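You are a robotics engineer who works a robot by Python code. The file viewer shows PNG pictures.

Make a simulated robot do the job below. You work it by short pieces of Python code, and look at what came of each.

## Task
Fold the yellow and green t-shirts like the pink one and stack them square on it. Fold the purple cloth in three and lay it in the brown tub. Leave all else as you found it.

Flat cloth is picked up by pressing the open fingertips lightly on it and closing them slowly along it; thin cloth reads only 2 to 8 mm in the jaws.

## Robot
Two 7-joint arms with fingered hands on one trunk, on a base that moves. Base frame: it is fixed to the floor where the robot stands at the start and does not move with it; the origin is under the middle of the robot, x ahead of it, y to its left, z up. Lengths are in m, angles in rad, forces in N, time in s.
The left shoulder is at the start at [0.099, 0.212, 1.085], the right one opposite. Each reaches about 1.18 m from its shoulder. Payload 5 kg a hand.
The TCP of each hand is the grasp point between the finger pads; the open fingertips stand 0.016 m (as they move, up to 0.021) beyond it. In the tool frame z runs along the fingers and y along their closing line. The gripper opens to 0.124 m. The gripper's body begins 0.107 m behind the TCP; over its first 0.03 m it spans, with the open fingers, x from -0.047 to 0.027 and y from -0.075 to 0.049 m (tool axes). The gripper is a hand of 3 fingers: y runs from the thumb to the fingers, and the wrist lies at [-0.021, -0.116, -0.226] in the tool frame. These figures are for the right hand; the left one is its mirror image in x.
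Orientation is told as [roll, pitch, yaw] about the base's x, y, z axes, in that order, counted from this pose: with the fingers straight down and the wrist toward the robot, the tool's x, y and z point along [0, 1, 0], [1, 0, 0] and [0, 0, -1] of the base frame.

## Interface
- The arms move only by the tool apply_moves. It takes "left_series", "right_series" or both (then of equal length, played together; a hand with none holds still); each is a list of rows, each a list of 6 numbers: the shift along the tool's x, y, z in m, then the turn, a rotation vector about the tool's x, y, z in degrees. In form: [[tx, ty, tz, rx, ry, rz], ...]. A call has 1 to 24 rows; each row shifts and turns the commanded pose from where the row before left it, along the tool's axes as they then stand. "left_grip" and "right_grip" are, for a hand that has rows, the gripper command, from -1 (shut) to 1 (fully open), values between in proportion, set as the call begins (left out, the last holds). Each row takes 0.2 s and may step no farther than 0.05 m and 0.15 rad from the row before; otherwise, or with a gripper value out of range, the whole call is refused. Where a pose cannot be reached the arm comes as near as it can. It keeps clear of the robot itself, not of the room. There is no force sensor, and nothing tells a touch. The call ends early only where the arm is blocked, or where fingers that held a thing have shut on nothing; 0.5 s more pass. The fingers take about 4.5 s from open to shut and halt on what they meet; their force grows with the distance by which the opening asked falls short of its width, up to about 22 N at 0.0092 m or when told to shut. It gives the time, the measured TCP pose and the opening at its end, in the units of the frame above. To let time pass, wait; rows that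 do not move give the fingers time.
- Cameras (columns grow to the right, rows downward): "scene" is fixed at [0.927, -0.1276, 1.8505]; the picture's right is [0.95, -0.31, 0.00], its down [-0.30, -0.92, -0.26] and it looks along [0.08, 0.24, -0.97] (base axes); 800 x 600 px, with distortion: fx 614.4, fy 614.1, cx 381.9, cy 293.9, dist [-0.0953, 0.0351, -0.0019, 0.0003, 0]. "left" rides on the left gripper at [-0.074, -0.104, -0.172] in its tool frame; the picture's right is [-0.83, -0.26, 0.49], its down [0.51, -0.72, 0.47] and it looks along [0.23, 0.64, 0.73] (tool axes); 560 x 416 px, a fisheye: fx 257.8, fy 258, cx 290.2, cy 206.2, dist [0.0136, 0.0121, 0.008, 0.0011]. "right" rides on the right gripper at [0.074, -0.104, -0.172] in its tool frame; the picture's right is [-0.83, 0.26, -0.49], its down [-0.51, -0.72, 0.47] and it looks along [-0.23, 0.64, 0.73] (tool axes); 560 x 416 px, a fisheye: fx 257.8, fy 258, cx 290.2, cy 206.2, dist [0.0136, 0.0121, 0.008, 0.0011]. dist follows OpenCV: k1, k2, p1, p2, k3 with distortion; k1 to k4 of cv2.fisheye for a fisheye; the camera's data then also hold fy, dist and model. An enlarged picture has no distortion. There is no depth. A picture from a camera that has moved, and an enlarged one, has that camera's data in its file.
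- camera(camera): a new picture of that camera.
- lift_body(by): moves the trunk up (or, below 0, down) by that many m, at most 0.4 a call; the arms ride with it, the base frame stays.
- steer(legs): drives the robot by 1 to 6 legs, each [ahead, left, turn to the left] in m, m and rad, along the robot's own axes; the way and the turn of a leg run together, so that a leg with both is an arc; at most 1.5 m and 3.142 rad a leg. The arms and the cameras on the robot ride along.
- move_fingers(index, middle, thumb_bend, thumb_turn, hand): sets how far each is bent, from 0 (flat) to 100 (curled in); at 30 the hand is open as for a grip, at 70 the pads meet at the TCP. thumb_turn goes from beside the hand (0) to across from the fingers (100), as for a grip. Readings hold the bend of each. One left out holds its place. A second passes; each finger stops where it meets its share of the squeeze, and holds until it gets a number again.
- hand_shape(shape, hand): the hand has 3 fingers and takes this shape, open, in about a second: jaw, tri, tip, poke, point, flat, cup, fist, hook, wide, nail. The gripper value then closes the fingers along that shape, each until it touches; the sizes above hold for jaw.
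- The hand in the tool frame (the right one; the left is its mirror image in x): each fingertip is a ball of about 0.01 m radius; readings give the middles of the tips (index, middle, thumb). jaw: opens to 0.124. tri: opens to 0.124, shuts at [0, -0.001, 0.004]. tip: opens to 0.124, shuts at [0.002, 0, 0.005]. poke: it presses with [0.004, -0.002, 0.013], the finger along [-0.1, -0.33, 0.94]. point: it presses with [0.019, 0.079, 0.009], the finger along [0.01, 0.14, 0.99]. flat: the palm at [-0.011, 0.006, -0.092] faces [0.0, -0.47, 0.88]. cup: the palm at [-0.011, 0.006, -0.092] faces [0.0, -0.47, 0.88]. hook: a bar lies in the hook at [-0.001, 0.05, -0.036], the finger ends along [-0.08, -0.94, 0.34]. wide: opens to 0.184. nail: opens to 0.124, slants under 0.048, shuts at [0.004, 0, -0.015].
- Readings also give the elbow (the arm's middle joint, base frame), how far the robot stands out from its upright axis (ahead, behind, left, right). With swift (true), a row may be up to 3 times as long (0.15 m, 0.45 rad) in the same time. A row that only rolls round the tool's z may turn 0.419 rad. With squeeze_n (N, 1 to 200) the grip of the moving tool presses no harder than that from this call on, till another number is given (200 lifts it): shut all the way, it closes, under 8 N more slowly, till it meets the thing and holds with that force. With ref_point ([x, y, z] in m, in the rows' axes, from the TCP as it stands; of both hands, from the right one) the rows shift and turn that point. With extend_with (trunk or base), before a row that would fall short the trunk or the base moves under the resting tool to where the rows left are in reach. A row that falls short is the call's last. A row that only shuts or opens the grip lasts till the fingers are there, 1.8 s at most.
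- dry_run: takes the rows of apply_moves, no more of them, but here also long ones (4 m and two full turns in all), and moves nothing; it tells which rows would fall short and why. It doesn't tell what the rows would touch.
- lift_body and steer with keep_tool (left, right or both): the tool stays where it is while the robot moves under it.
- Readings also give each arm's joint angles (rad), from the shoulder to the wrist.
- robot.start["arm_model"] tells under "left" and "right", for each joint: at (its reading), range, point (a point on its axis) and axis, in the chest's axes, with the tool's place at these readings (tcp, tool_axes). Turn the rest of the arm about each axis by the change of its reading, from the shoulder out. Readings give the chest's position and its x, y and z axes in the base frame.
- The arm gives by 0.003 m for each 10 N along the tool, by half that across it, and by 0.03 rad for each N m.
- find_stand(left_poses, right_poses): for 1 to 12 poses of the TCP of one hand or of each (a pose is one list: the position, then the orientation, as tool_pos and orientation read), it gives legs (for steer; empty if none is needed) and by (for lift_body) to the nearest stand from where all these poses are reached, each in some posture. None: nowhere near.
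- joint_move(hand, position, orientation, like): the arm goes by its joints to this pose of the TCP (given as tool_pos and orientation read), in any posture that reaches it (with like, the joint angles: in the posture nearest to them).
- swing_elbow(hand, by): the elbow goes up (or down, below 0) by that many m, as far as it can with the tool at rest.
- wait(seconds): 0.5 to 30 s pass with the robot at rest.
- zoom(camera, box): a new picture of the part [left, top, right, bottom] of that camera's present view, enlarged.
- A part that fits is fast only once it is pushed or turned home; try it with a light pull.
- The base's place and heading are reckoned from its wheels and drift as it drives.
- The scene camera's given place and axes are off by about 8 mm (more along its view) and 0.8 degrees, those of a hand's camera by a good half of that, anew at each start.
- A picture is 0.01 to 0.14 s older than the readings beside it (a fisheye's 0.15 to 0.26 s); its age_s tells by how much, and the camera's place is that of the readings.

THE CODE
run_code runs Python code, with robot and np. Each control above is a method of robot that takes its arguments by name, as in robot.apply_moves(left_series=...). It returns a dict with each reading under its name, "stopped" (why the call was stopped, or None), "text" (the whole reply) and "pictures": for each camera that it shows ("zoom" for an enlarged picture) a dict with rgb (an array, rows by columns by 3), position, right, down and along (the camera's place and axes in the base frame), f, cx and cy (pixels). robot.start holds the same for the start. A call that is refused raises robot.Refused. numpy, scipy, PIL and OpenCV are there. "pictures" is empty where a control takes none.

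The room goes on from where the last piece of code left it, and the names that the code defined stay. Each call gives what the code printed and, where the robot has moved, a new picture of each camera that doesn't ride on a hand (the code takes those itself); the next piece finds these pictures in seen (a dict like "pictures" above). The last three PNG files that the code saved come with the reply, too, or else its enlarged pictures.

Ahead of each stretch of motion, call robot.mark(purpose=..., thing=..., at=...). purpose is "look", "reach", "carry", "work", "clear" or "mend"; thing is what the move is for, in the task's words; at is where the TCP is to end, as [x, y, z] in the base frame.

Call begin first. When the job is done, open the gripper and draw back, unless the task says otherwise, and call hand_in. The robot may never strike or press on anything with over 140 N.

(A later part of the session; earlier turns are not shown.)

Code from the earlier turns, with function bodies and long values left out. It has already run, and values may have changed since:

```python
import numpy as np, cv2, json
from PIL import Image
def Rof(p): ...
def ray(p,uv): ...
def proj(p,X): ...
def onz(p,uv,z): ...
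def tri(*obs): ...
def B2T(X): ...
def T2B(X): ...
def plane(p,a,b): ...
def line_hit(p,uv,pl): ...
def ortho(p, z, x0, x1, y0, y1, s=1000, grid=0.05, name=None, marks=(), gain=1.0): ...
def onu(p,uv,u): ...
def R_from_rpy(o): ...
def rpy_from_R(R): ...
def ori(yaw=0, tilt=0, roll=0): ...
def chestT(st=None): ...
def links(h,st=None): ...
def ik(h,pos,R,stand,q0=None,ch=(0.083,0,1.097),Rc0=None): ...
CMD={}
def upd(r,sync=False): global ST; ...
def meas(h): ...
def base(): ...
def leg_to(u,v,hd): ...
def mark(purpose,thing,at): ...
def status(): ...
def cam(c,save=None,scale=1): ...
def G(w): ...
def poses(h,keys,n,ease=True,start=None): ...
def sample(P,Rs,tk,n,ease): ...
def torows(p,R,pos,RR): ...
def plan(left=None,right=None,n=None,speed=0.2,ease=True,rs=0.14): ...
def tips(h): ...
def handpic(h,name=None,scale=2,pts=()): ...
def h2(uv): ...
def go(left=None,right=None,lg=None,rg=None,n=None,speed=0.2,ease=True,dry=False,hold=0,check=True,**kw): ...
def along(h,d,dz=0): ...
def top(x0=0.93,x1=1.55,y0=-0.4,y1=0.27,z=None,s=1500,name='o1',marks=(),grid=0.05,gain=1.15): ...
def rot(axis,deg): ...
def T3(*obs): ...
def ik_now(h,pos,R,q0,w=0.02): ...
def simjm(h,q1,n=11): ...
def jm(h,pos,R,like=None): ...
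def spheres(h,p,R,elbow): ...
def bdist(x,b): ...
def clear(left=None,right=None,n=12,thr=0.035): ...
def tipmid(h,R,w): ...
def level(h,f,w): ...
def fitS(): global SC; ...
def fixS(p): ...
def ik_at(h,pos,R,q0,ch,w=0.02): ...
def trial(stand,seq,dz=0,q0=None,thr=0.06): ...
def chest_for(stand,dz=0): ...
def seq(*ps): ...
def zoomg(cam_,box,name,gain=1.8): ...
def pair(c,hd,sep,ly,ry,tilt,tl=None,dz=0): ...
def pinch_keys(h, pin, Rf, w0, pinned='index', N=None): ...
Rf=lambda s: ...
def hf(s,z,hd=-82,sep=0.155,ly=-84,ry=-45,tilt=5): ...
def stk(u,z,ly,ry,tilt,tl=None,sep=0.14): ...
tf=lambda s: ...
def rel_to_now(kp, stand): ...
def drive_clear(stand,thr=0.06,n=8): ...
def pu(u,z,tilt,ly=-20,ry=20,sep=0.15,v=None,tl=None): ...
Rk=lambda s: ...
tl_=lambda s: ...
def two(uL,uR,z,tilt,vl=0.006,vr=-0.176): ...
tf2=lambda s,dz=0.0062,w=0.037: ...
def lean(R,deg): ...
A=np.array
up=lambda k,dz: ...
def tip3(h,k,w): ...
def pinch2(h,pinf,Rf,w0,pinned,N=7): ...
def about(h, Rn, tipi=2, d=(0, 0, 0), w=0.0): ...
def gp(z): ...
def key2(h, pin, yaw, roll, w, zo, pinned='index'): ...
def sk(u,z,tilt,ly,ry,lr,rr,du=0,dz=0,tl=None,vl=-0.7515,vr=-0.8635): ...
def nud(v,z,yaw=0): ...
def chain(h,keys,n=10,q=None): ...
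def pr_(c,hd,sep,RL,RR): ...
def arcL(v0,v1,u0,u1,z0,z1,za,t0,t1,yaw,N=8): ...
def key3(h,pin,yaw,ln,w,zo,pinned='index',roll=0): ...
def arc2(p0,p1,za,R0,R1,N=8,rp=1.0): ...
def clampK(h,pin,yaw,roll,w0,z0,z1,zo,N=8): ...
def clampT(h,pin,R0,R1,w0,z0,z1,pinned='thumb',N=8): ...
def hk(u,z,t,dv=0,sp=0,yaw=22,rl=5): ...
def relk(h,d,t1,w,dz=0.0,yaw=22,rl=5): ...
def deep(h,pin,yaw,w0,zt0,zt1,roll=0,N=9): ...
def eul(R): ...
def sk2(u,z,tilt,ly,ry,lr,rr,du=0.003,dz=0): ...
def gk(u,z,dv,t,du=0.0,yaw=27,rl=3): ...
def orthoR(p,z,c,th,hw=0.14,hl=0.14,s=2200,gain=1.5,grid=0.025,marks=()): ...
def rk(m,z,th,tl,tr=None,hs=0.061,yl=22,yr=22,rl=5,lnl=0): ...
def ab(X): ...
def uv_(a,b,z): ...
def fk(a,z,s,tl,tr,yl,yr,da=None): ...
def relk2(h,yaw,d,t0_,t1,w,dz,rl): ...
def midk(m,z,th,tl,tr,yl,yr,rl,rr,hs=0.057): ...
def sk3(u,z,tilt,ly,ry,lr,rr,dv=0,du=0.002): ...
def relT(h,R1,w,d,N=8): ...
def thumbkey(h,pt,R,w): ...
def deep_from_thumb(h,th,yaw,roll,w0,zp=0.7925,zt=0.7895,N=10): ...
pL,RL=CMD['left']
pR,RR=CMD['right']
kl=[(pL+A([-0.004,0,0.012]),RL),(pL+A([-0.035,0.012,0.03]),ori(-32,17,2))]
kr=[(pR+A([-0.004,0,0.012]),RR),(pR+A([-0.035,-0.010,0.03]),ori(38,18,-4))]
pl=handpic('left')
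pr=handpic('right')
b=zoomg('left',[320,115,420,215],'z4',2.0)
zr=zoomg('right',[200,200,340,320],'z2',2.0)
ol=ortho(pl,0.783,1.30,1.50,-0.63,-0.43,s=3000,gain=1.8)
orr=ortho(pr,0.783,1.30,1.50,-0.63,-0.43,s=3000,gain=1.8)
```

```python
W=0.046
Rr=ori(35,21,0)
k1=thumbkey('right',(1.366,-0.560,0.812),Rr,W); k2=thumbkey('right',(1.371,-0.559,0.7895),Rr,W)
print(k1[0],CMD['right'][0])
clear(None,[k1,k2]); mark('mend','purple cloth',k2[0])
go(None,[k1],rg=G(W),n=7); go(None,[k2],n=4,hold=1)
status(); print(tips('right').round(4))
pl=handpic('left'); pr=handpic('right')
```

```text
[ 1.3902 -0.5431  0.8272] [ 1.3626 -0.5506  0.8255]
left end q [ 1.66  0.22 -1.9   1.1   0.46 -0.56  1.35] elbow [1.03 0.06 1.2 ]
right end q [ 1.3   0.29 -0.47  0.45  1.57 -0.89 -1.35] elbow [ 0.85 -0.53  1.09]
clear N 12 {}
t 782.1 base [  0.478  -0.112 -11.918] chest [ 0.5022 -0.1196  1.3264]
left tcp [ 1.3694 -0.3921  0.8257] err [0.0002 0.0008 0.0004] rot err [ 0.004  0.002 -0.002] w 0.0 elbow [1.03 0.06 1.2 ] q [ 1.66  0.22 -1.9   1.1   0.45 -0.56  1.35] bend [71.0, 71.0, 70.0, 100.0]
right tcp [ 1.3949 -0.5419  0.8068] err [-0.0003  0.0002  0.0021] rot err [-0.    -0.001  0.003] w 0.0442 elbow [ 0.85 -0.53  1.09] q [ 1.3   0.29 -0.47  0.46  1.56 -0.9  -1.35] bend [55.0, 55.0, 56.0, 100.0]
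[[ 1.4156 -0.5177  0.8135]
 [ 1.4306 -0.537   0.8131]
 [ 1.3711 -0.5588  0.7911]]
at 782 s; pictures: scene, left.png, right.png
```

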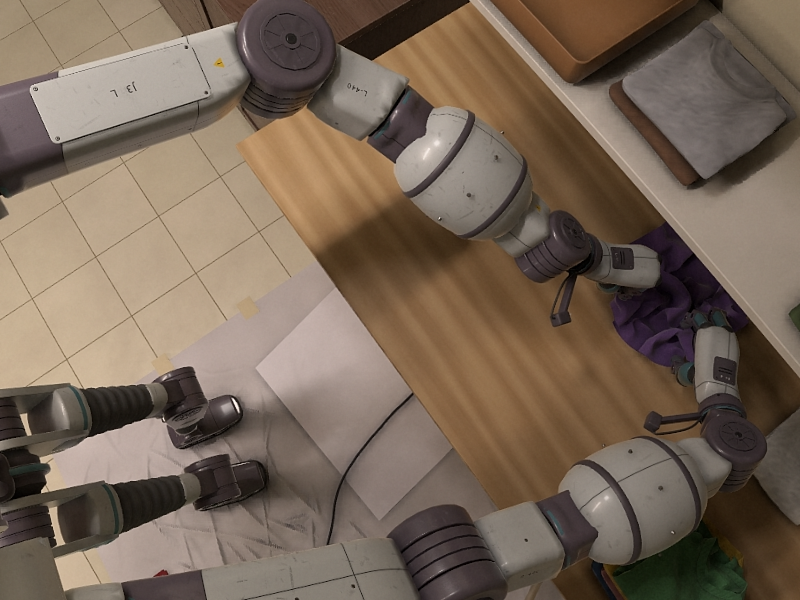

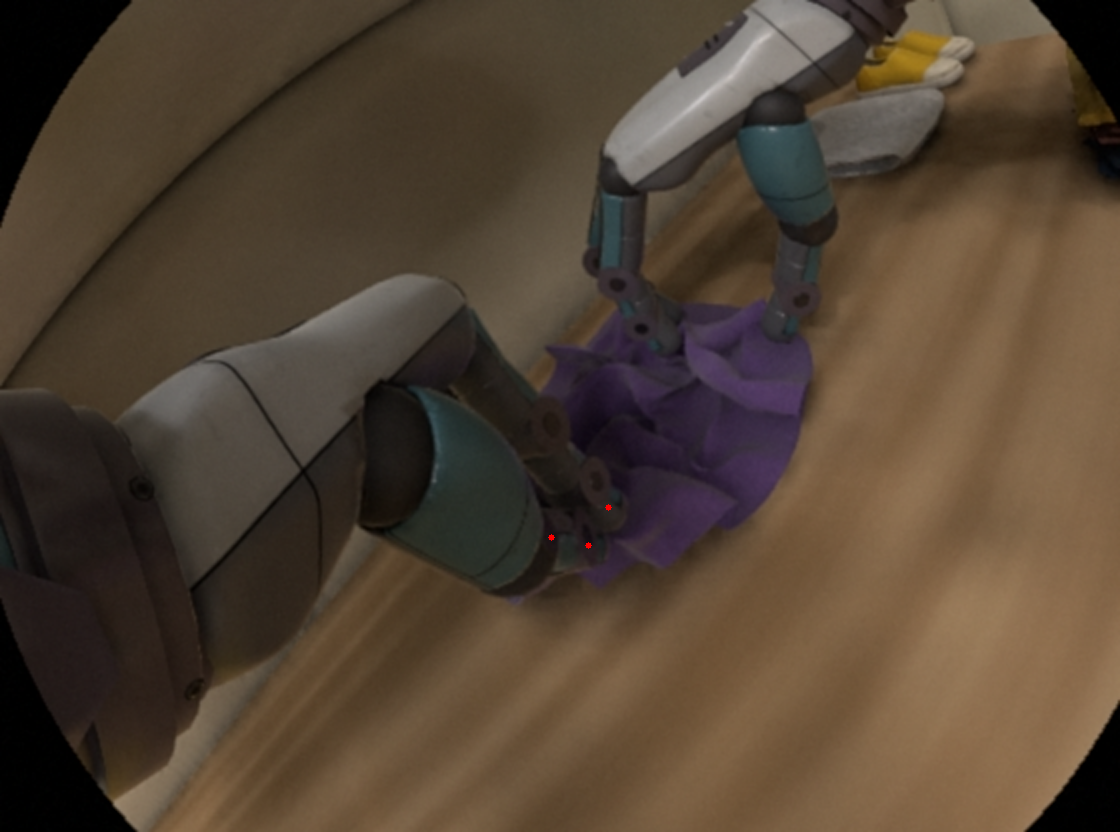

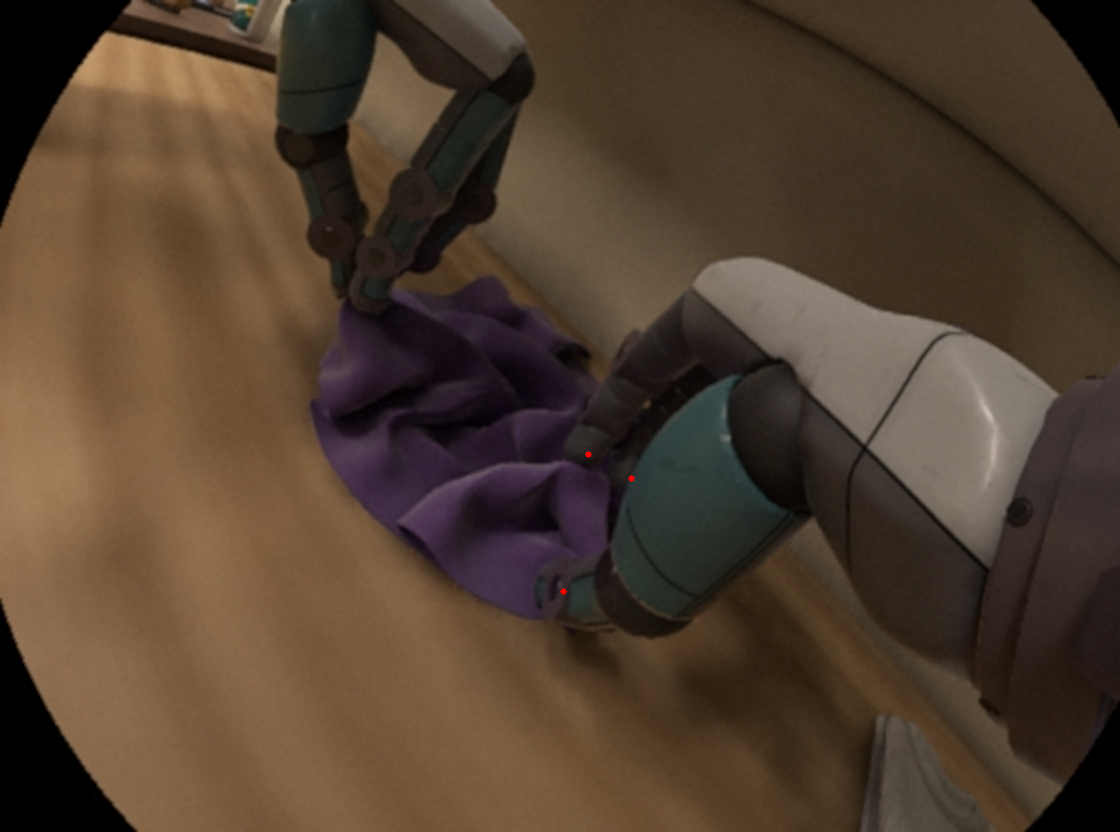

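```python
kr=[thumbkey('right',(1.352,-0.560,0.7893),ori(34,31,0),W),thumbkey('right',(1.30,-0.555,0.7891),ori(32,29,0),W),thumbkey('right',(1.245,-0.548,0.7889),ori(30,24,0),W)]
kl=[(A([1.352,-0.378,0.824]),ori(-31,16,2)),(A([1.308,-0.338,0.82]),ori(-30,14,2)),(A([1.258,-0.298,0.818]),ori(-30,12,2))]
clear(kl,kr); mark('work','purple cloth',kr[-1][0])
go(kl,kr,speed=0.06)
status(); print(tips('right').round(4))
pl=handpic('left'); pr=handpic('right')
```

```text
left end q [ 1.66  0.47 -1.91  1.57  0.37 -0.8   1.45] elbow [1.02 0.18 1.21]
right end q [ 0.87  0.55 -0.45  1.23  1.43 -0.75 -0.89] elbow [ 0.67 -0.61  0.98]
clear N 12 {}
t 785.8 base [  0.478  -0.112 -11.918] chest [ 0.5025 -0.1193  1.3265]
left tcp [ 1.2588 -0.2967  0.8194] err [0.0008 0.0013 0.0014] rot err [ 0.002 -0.005 -0.002] w 0.0 elbow [1.02 0.18 1.21] q [ 1.66  0.47 -1.91  1.57  0.36 -0.8   1.45] bend [71.0, 71.0, 70.0, 100.0]
right tcp [ 1.2704 -0.5336  0.8086] err [0.0006 0.0001 0.003 ] rot err [-0.002 -0.005  0.002] w 0.0469 elbow [ 0.67 -0.62  0.98] q [ 0.88  0.56 -0.46  1.24  1.44 -0.74 -0.89] bend [55.0, 55.0, 55.0, 100.0]
[[ 1.2929 -0.5115  0.817 ]
 [ 1.3061 -0.5321  0.8168]
 [ 1.2442 -0.5485  0.7927]]
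at 786 s; pictures: scene, left.png, right.png
```

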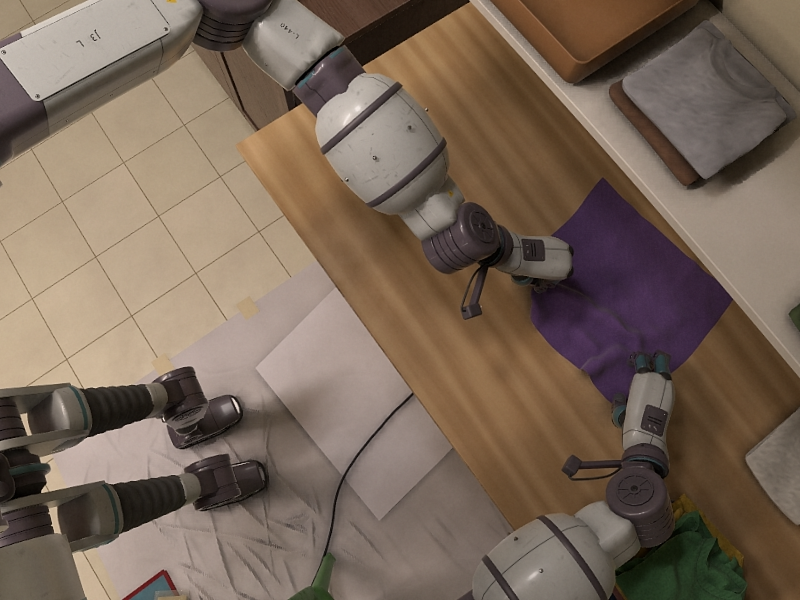

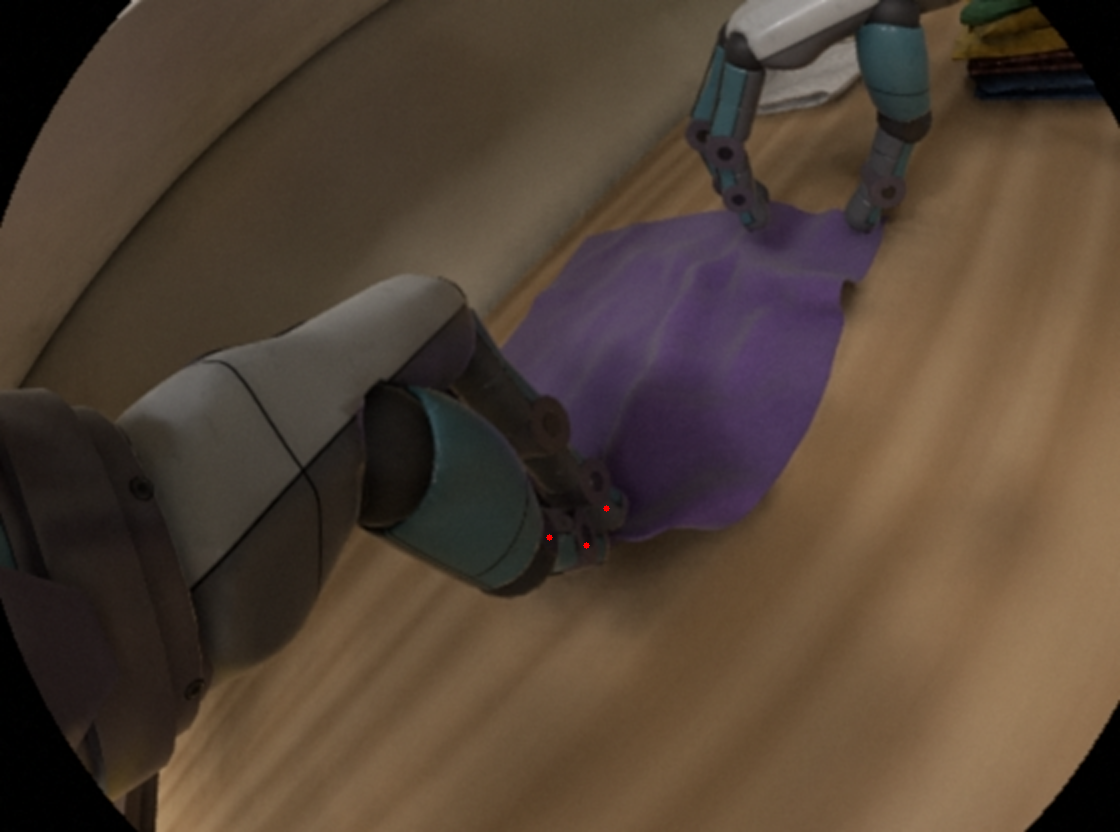

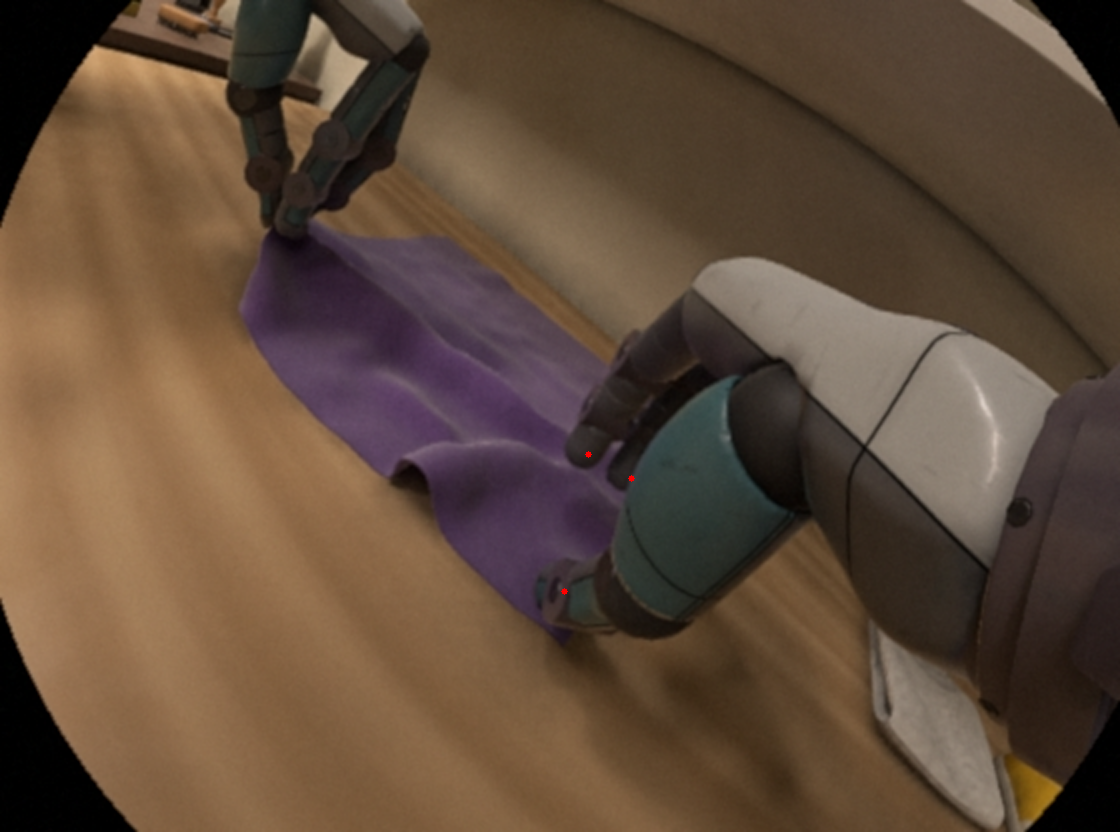

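```python
ps=top(1.15,1.6,-0.65,-0.2,z=0.782,s=2000,gain=1.6)
ol=ortho(pl,0.783,1.18,1.58,-0.63,-0.23,s=1800,gain=1.8)
orr=ortho(pr,0.783,1.18,1.58,-0.63,-0.23,s=1800,gain=1.8)
Image.fromarray(np.hstack([ol,orr])).save('o2.png')
zoomg('left',[220,205,380,330],'z1',2.4); a=zoomg('right',[100,70,200,170],'z3',2.6); b=zoomg('scene',[510,240,590,320],'z4',2.4)
ims=[np.array(Image.open(n+'.png').resize((560,560))) for n in('z1','z3','z4')]
Image.fromarray(np.hstack(ims)).save('z3.png')
Image.open('o1.png').save('o1.png'); Image.open('o2.png').save('o2.png')
```

```text
at 786 s; pictures: z3.png, o1.png, o2.png
```

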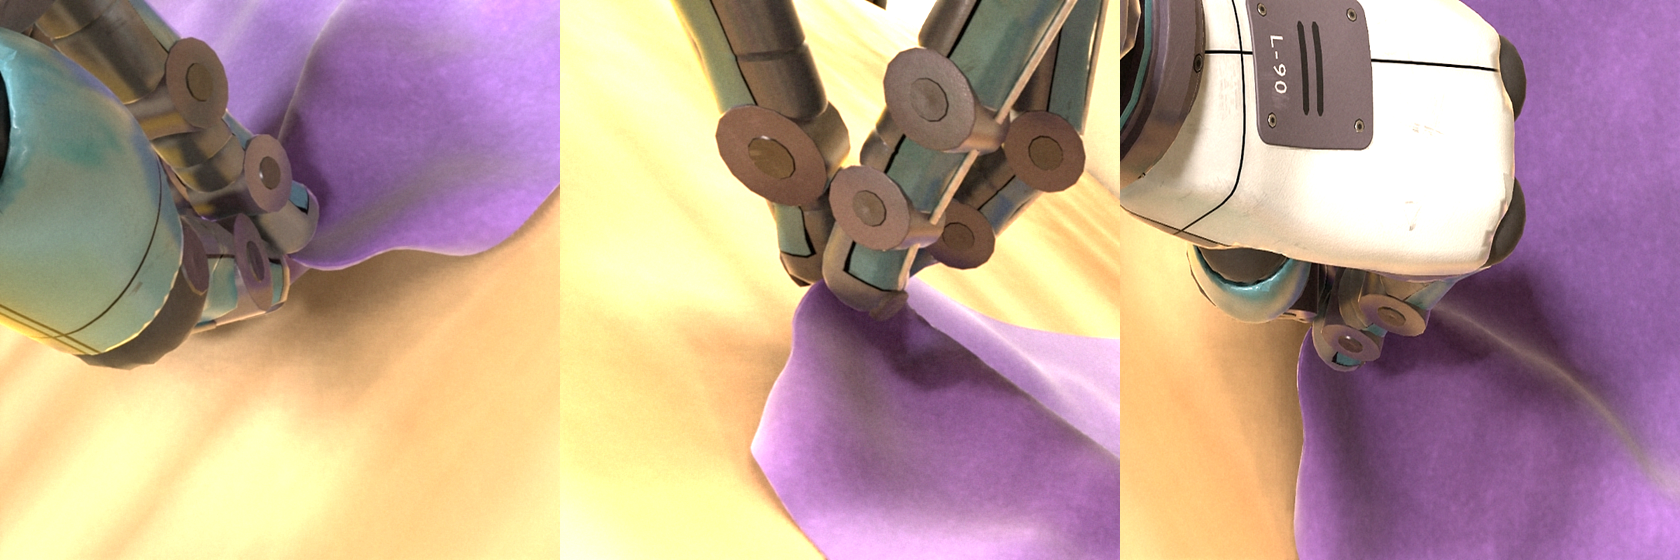

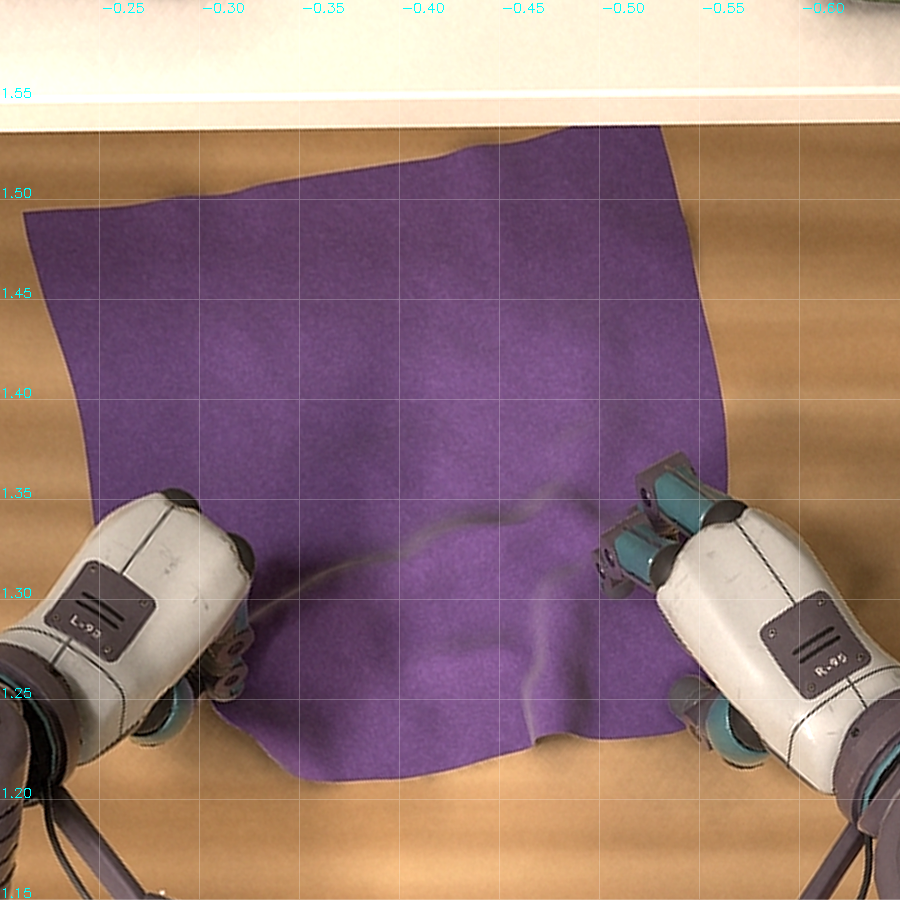

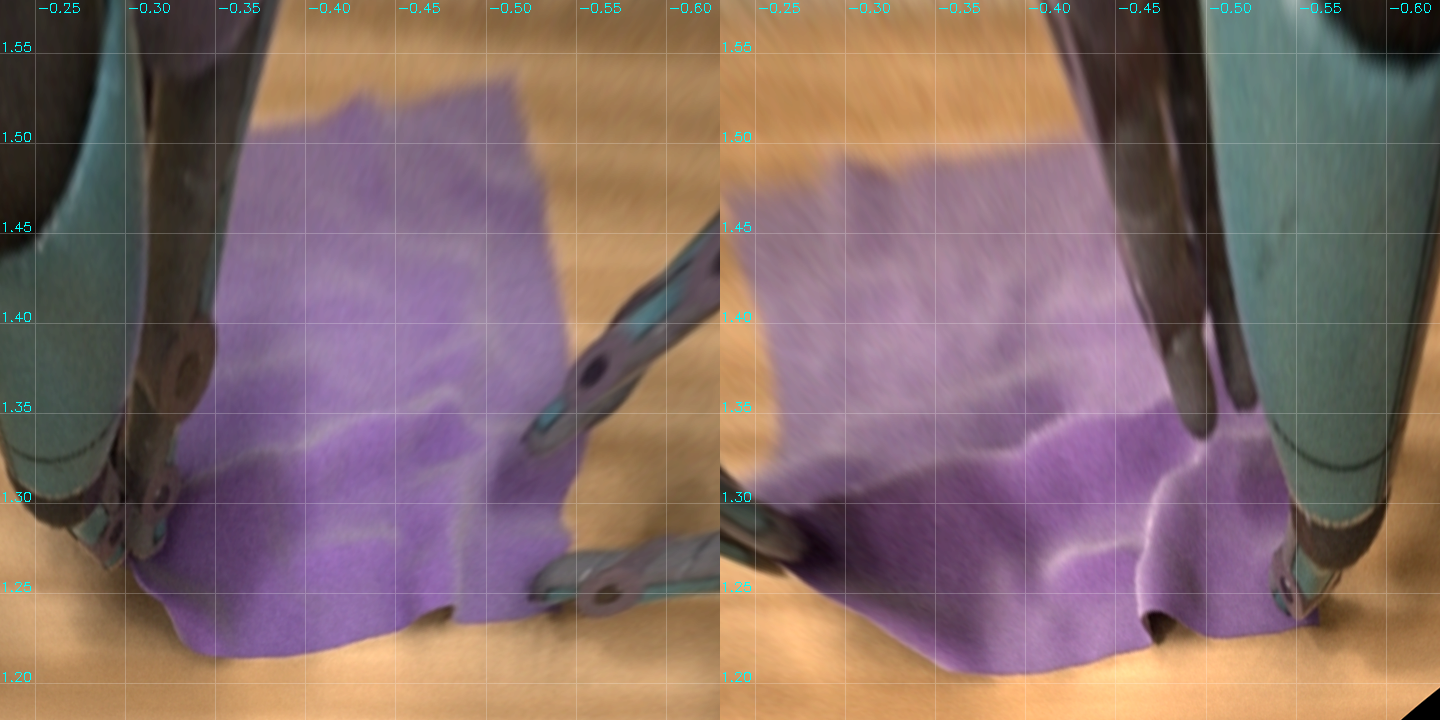

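```python
th=tip3('right',CMD['right'],W)[2]; print(th)
ks=[thumbkey('right',(th[0],th[1],th[2]+0.0008*s),ori(30+4*s,24+(2-24)*s,0),W) for s in (0.34,0.67,1.0)]
print(tip3('right',ks[-1],W)); clear(None,ks); mark('reach','purple cloth',ks[-1][0])
go(None,ks,n=6,hold=1)
status(); print(tips('right').round(4))
pl=handpic('left'); pr=handpic('right')
```

```text
[ 1.245  -0.548   0.7889]
[[ 1.2946 -0.5036  0.7908]
 [ 1.3086 -0.5243  0.7906]
 [ 1.245  -0.548   0.7897]]
left end q [ 1.67  0.47 -1.91  1.57  0.36 -0.8   1.45] elbow [1.02 0.18 1.21]
right end q [ 1.09  0.53 -0.67  1.12  1.19 -1.01 -0.65] elbow [ 0.74 -0.61  1.03]
clear N 12 {}
t 787.8 base [  0.478  -0.112 -11.918] chest [ 0.5027 -0.1198  1.3262]
left tcp [ 1.2587 -0.2978  0.8192] err [0.0007 0.0002 0.0012] rot err [ 0.003 -0.003 -0.002] w 0.0 elbow [1.02 0.18 1.21] q [ 1.67  0.47 -1.91  1.57  0.36 -0.8   1.45] bend [71.0, 71.0, 70.0, 100.0]
right tcp [ 1.272  -0.5302  0.7953] err [-0.0002 -0.0006  0.0009] rot err [ 0.002  0.004 -0.002] w 0.0414 elbow [ 0.74 -0.62  1.03] q [ 1.09  0.53 -0.67  1.12  1.19 -1.02 -0.65] bend [59.0, 57.0, 57.0, 100.0]
[[ 1.2908 -0.5071  0.7911]
 [ 1.3065 -0.5269  0.7919]
 [ 1.2474 -0.5452  0.7913]]
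at 788 s; pictures: scene, left.png, right.png
```

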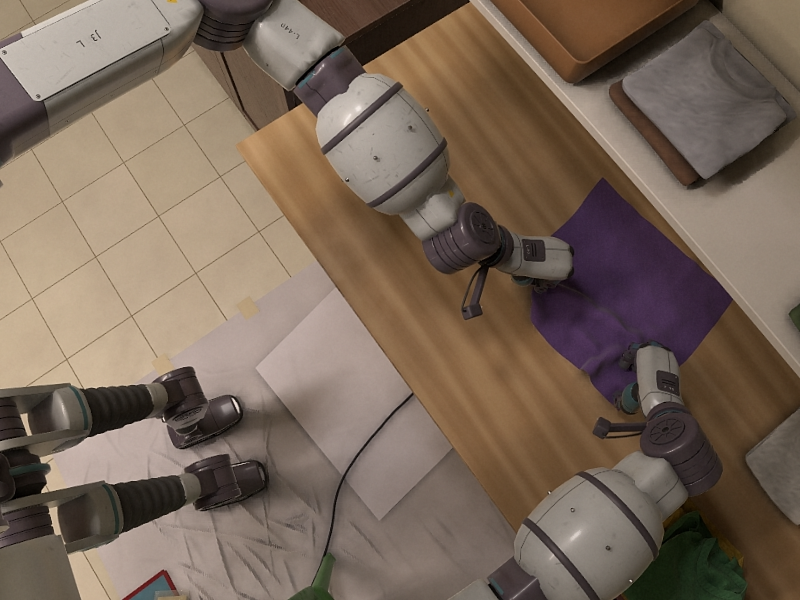

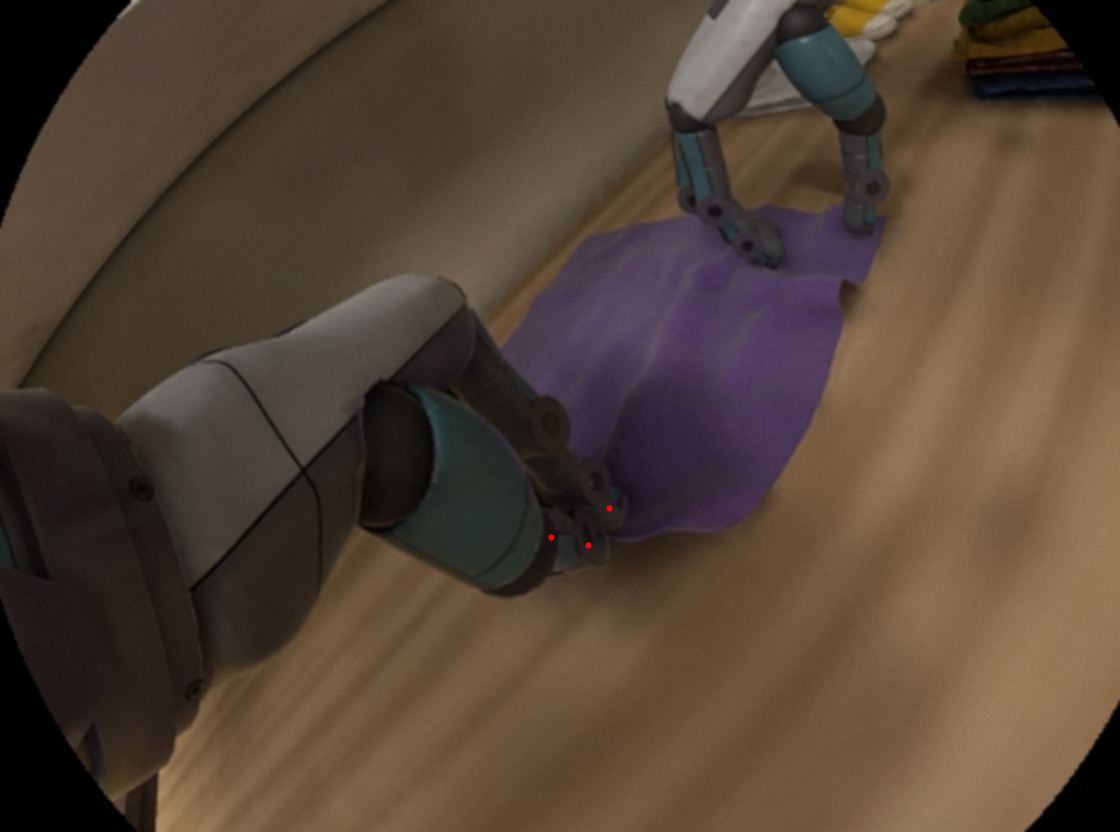

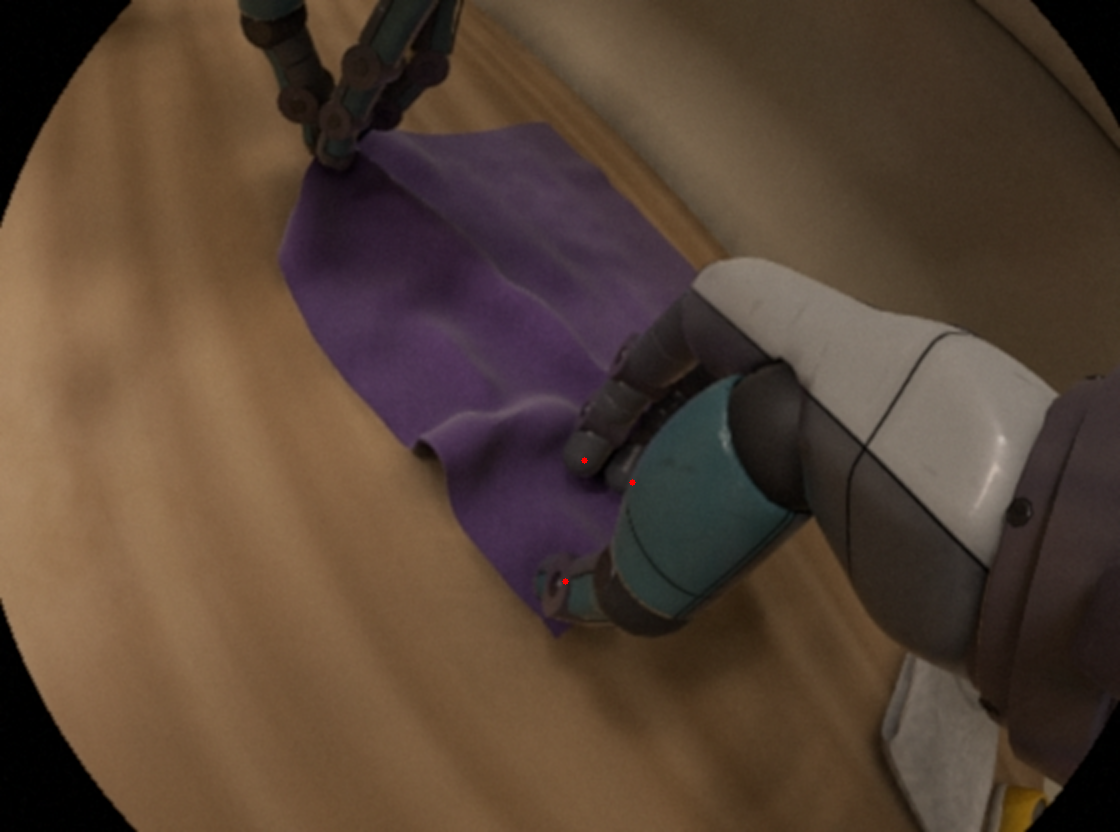

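```python
p,R=CMD['right']
go(None,[(p+A([0,0,-0.0012]),ori(34,2.5,0)),(p+A([0,0,-0.0014]),ori(34,4,0))],rg=-1,n=8,ease=False,hold=3)
status(); print(tips('right').round(4))
a=zoomg('right',[230,200,370,330],'z1',2.2); b=zoomg('left',[360,70,470,170],'z2',2.0)
Image.fromarray(np.hstack([np.array(Image.open(n+'.png').resize((700,640))) for n in('z1','z2')])).save('z3.png')
pl=handpic('left'); pr=handpic('right'); Image.open('z3.png').save('z3.png')
```

```text
t 790.6 base [  0.478  -0.112 -11.918] chest [ 0.5027 -0.1195  1.3263]
left tcp [ 1.2586 -0.2973  0.8189] err [0.0006 0.0007 0.0009] rot err [ 0.003 -0.003 -0.002] w 0.0 elbow [1.02 0.18 1.21] q [ 1.66  0.47 -1.91  1.57  0.36 -0.8   1.45] bend [71.0, 71.0, 70.0, 100.0]
right tcp [ 1.2723 -0.5298  0.7932] err [ 0.0001 -0.0002  0.0002] rot err [ 0.    -0.004 -0.001] w 0.0029 elbow [ 0.73 -0.62  1.03] q [ 1.07  0.54 -0.65  1.13  1.21 -0.98 -0.67] bend [71.0, 71.0, 69.0, 100.0]
[[ 1.2743 -0.5189  0.7899]
 [ 1.2862 -0.5394  0.7908]
 [ 1.2692 -0.5329  0.7927]]
at 791 s; pictures: scene, left.png, right.png, z3.png
```

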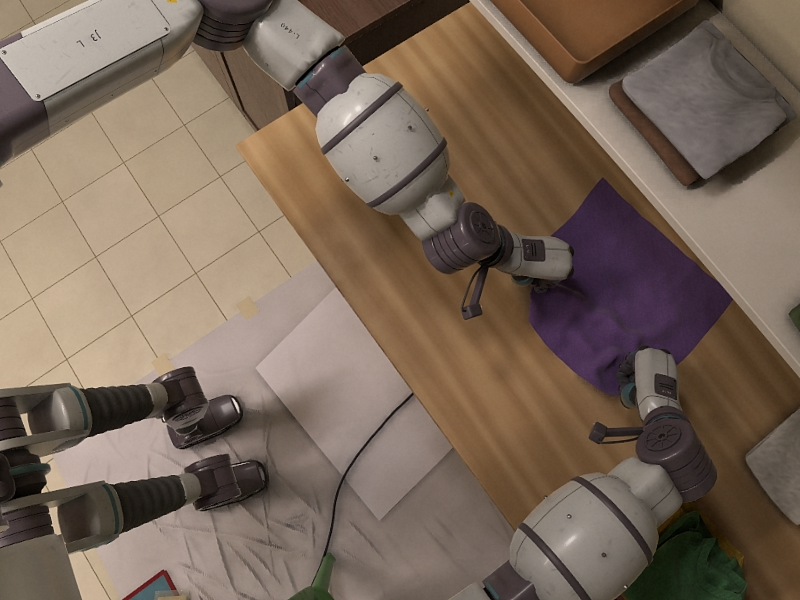

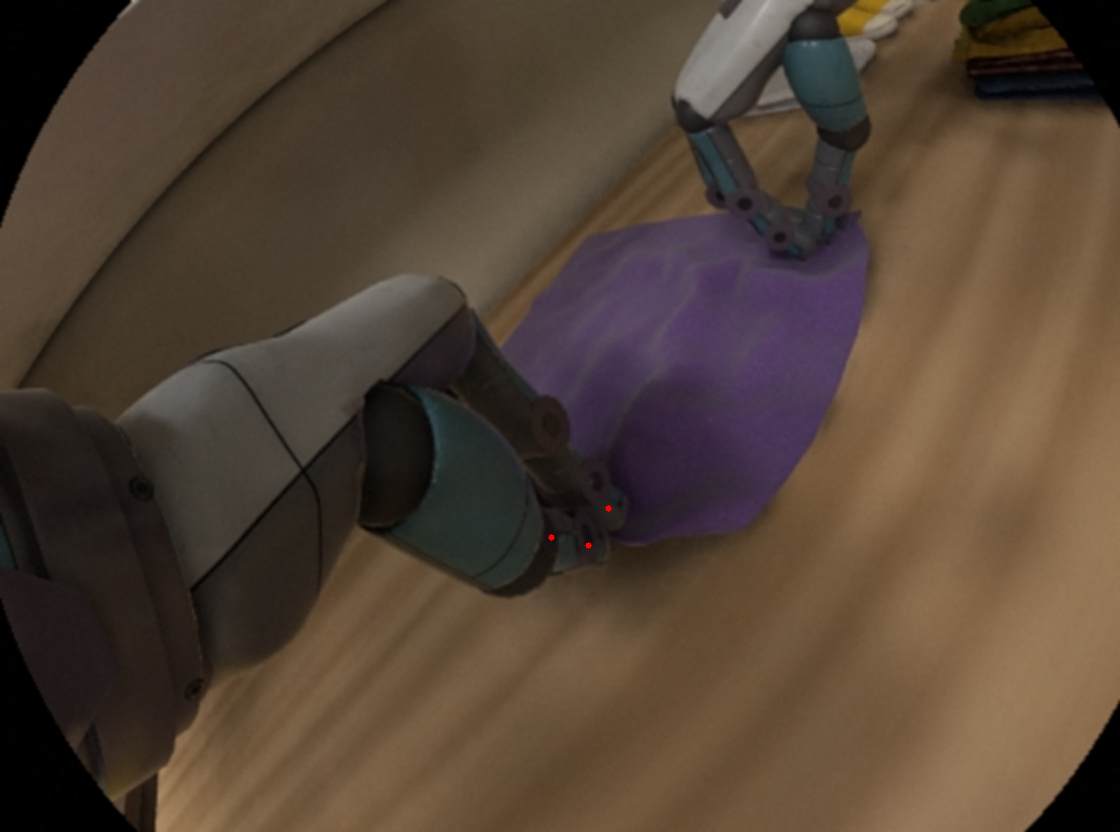

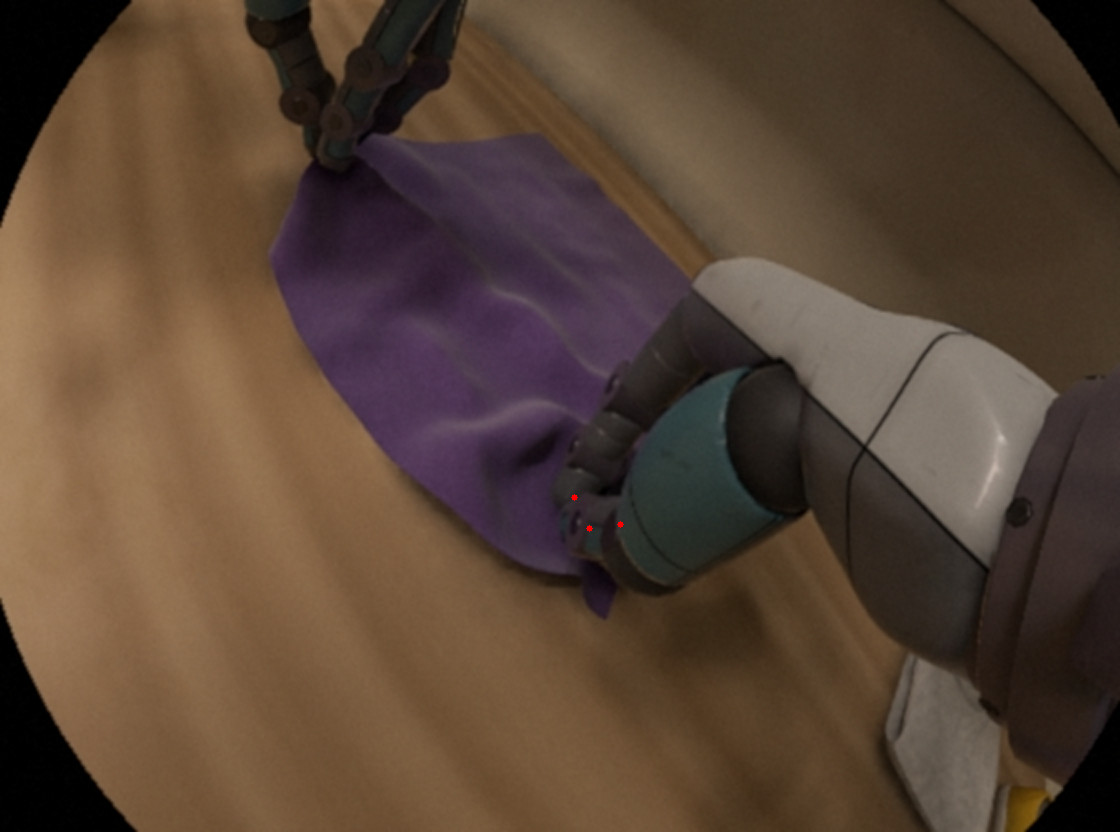

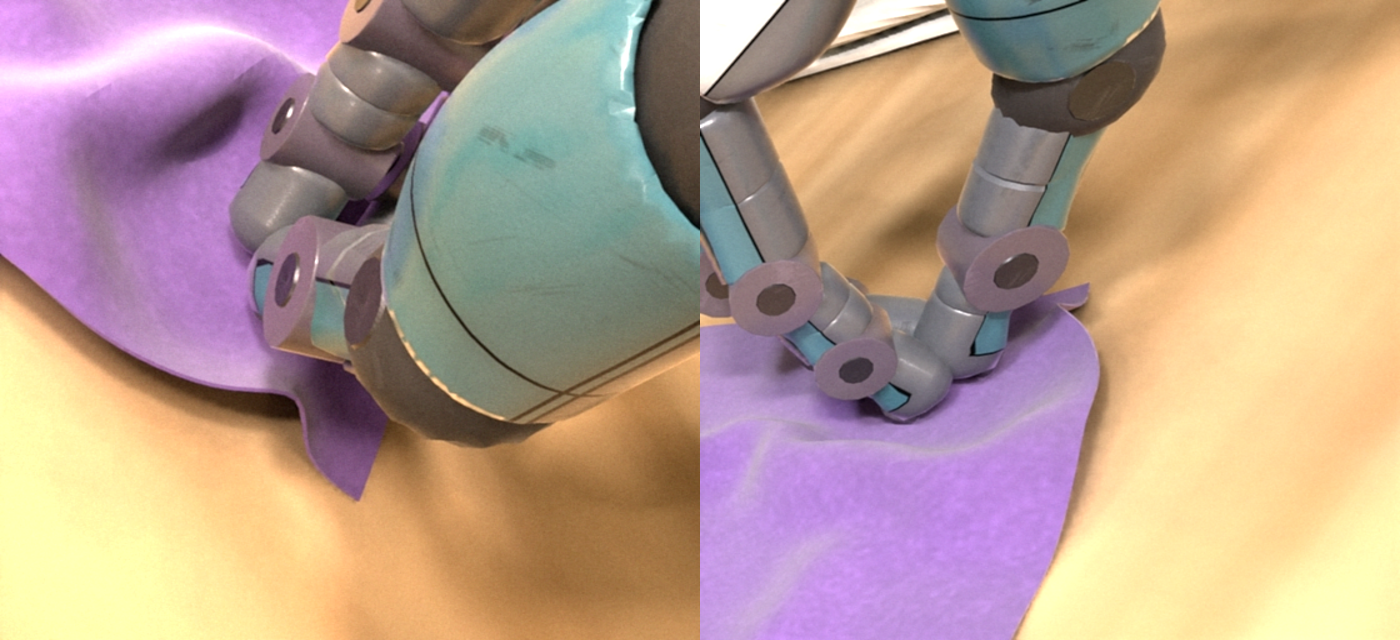

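```python
p,R=CMD['right']; mark('carry','purple cloth',p+A([0,0,0.018]))
go(None,[(p+A([0,0,0.018]),R)],n=4,hold=1)
status(); print(tips('right').round(4))
zr=zoomg('right',[230,200,370,330],'z1',2.2); b=zoomg('left',[360,60,470,160],'z2',2.0)
Image.fromarray(np.hstack([np.array(Image.open(n+'.png').resize((700,640))) for n in('z1','z2')])).save('z3.png')
pl=handpic('left'); pr=handpic('right'); Image.open('z3.png').save('z3.png')
```

```text
t 791.9 base [  0.478  -0.112 -11.918] chest [ 0.5028 -0.1197  1.3263]
left tcp [ 1.2588 -0.2974  0.8189] err [0.0008 0.0006 0.0009] rot err [ 0.003 -0.003 -0.002] w 0.0 elbow [1.02 0.18 1.21] q [ 1.66  0.47 -1.91  1.57  0.36 -0.8   1.45] bend [71.0, 71.0, 70.0, 100.0]
right tcp [ 1.2722 -0.5292  0.8109] err [ 0.      0.0004 -0.0001] rot err [ 0.    -0.004 -0.001] w 0.0002 elbow [ 0.73 -0.62  1.03] q [ 1.08  0.55 -0.64  1.16  1.2  -1.   -0.65] bend [71.0, 71.0, 71.0, 100.0]
[[ 1.2726 -0.5162  0.8076]
 [ 1.2857 -0.5392  0.8084]
 [ 1.2687 -0.5313  0.8094]]
at 794 s; pictures: scene, left.png, right.png, z3.png
```

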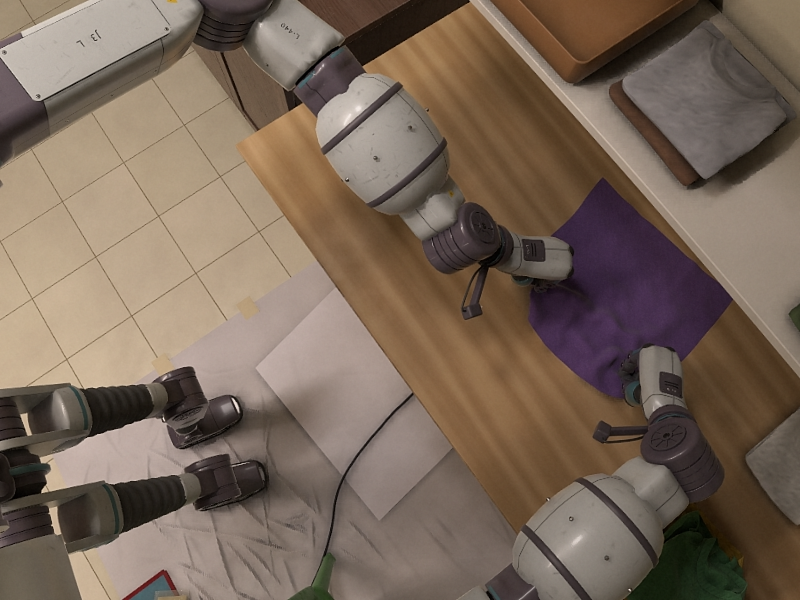

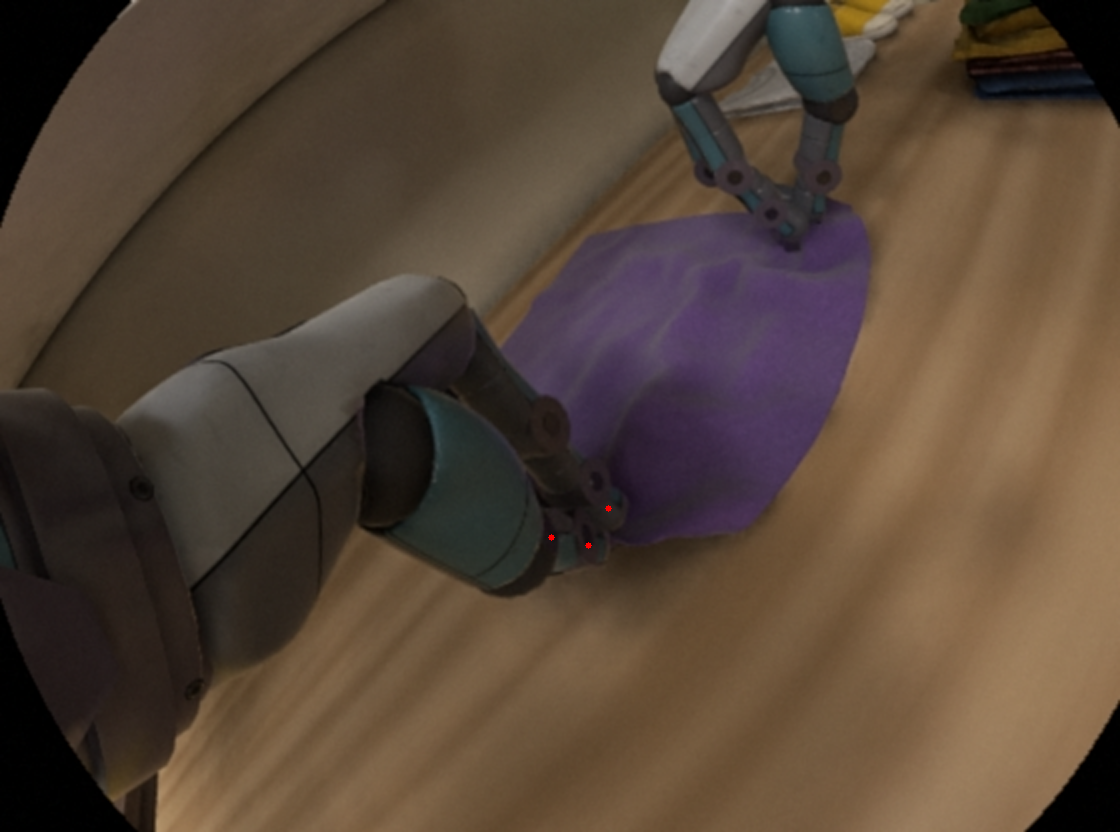

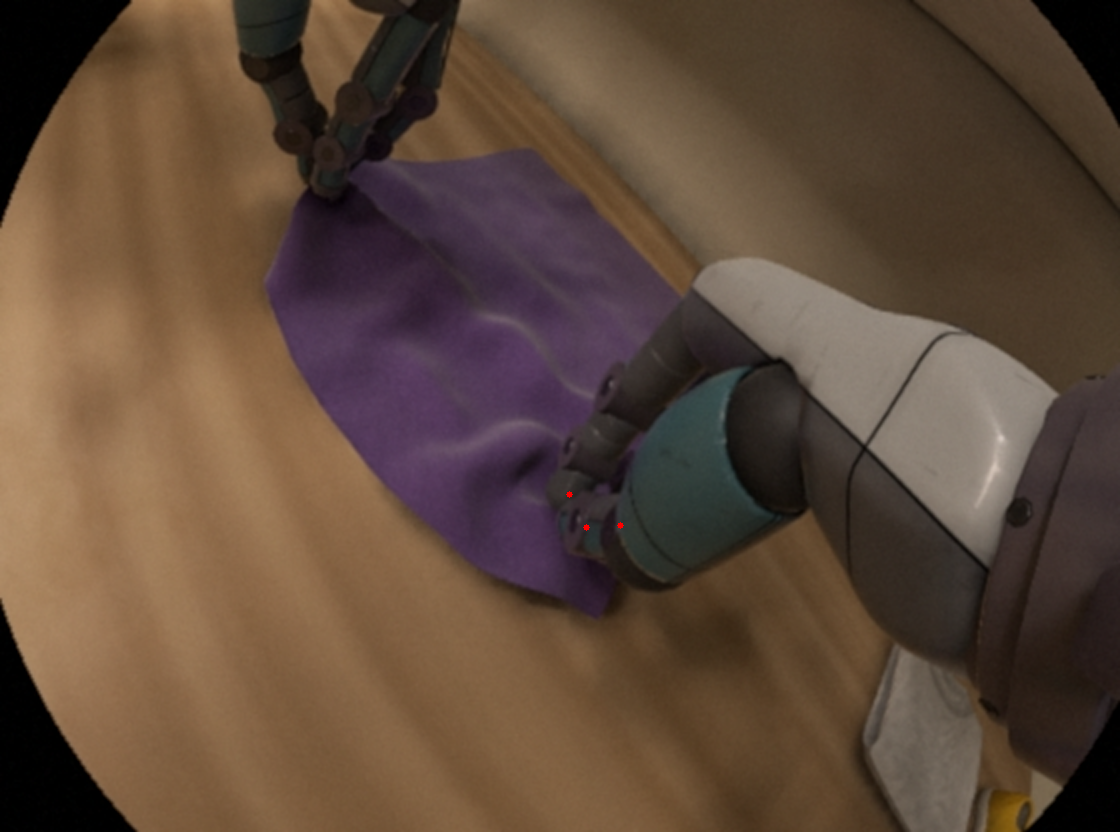

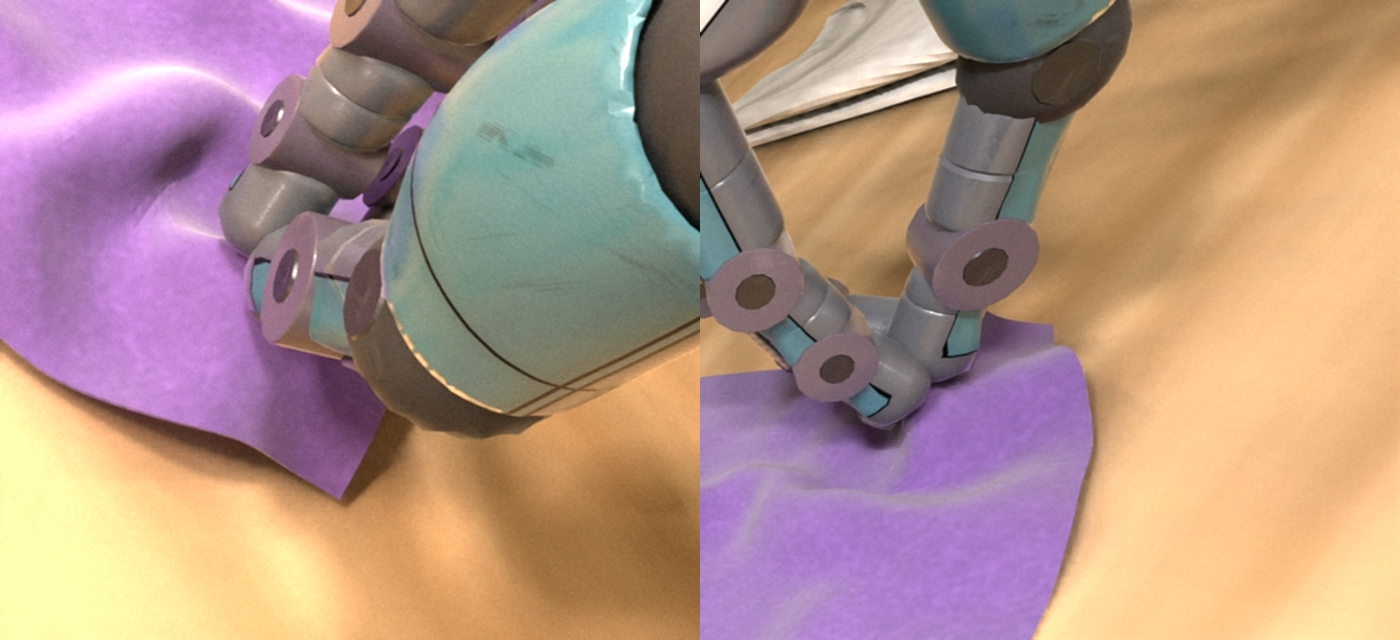

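```python
a=zoomg('left',[380,88,445,138],'z1',2.0); b=zoomg('scene',[595,345,675,415],'z2',2.2)
c_=zoomg('right',[270,240,330,315],'z4',2.2)
print(B2T(onz(zr,(342*560/700,498*560/640),0.783)))
```

```text
[[ 1.2661 -0.5693  0.783 ]]
at 794 s; pictures: z1.png, z2.png, z4.png
```

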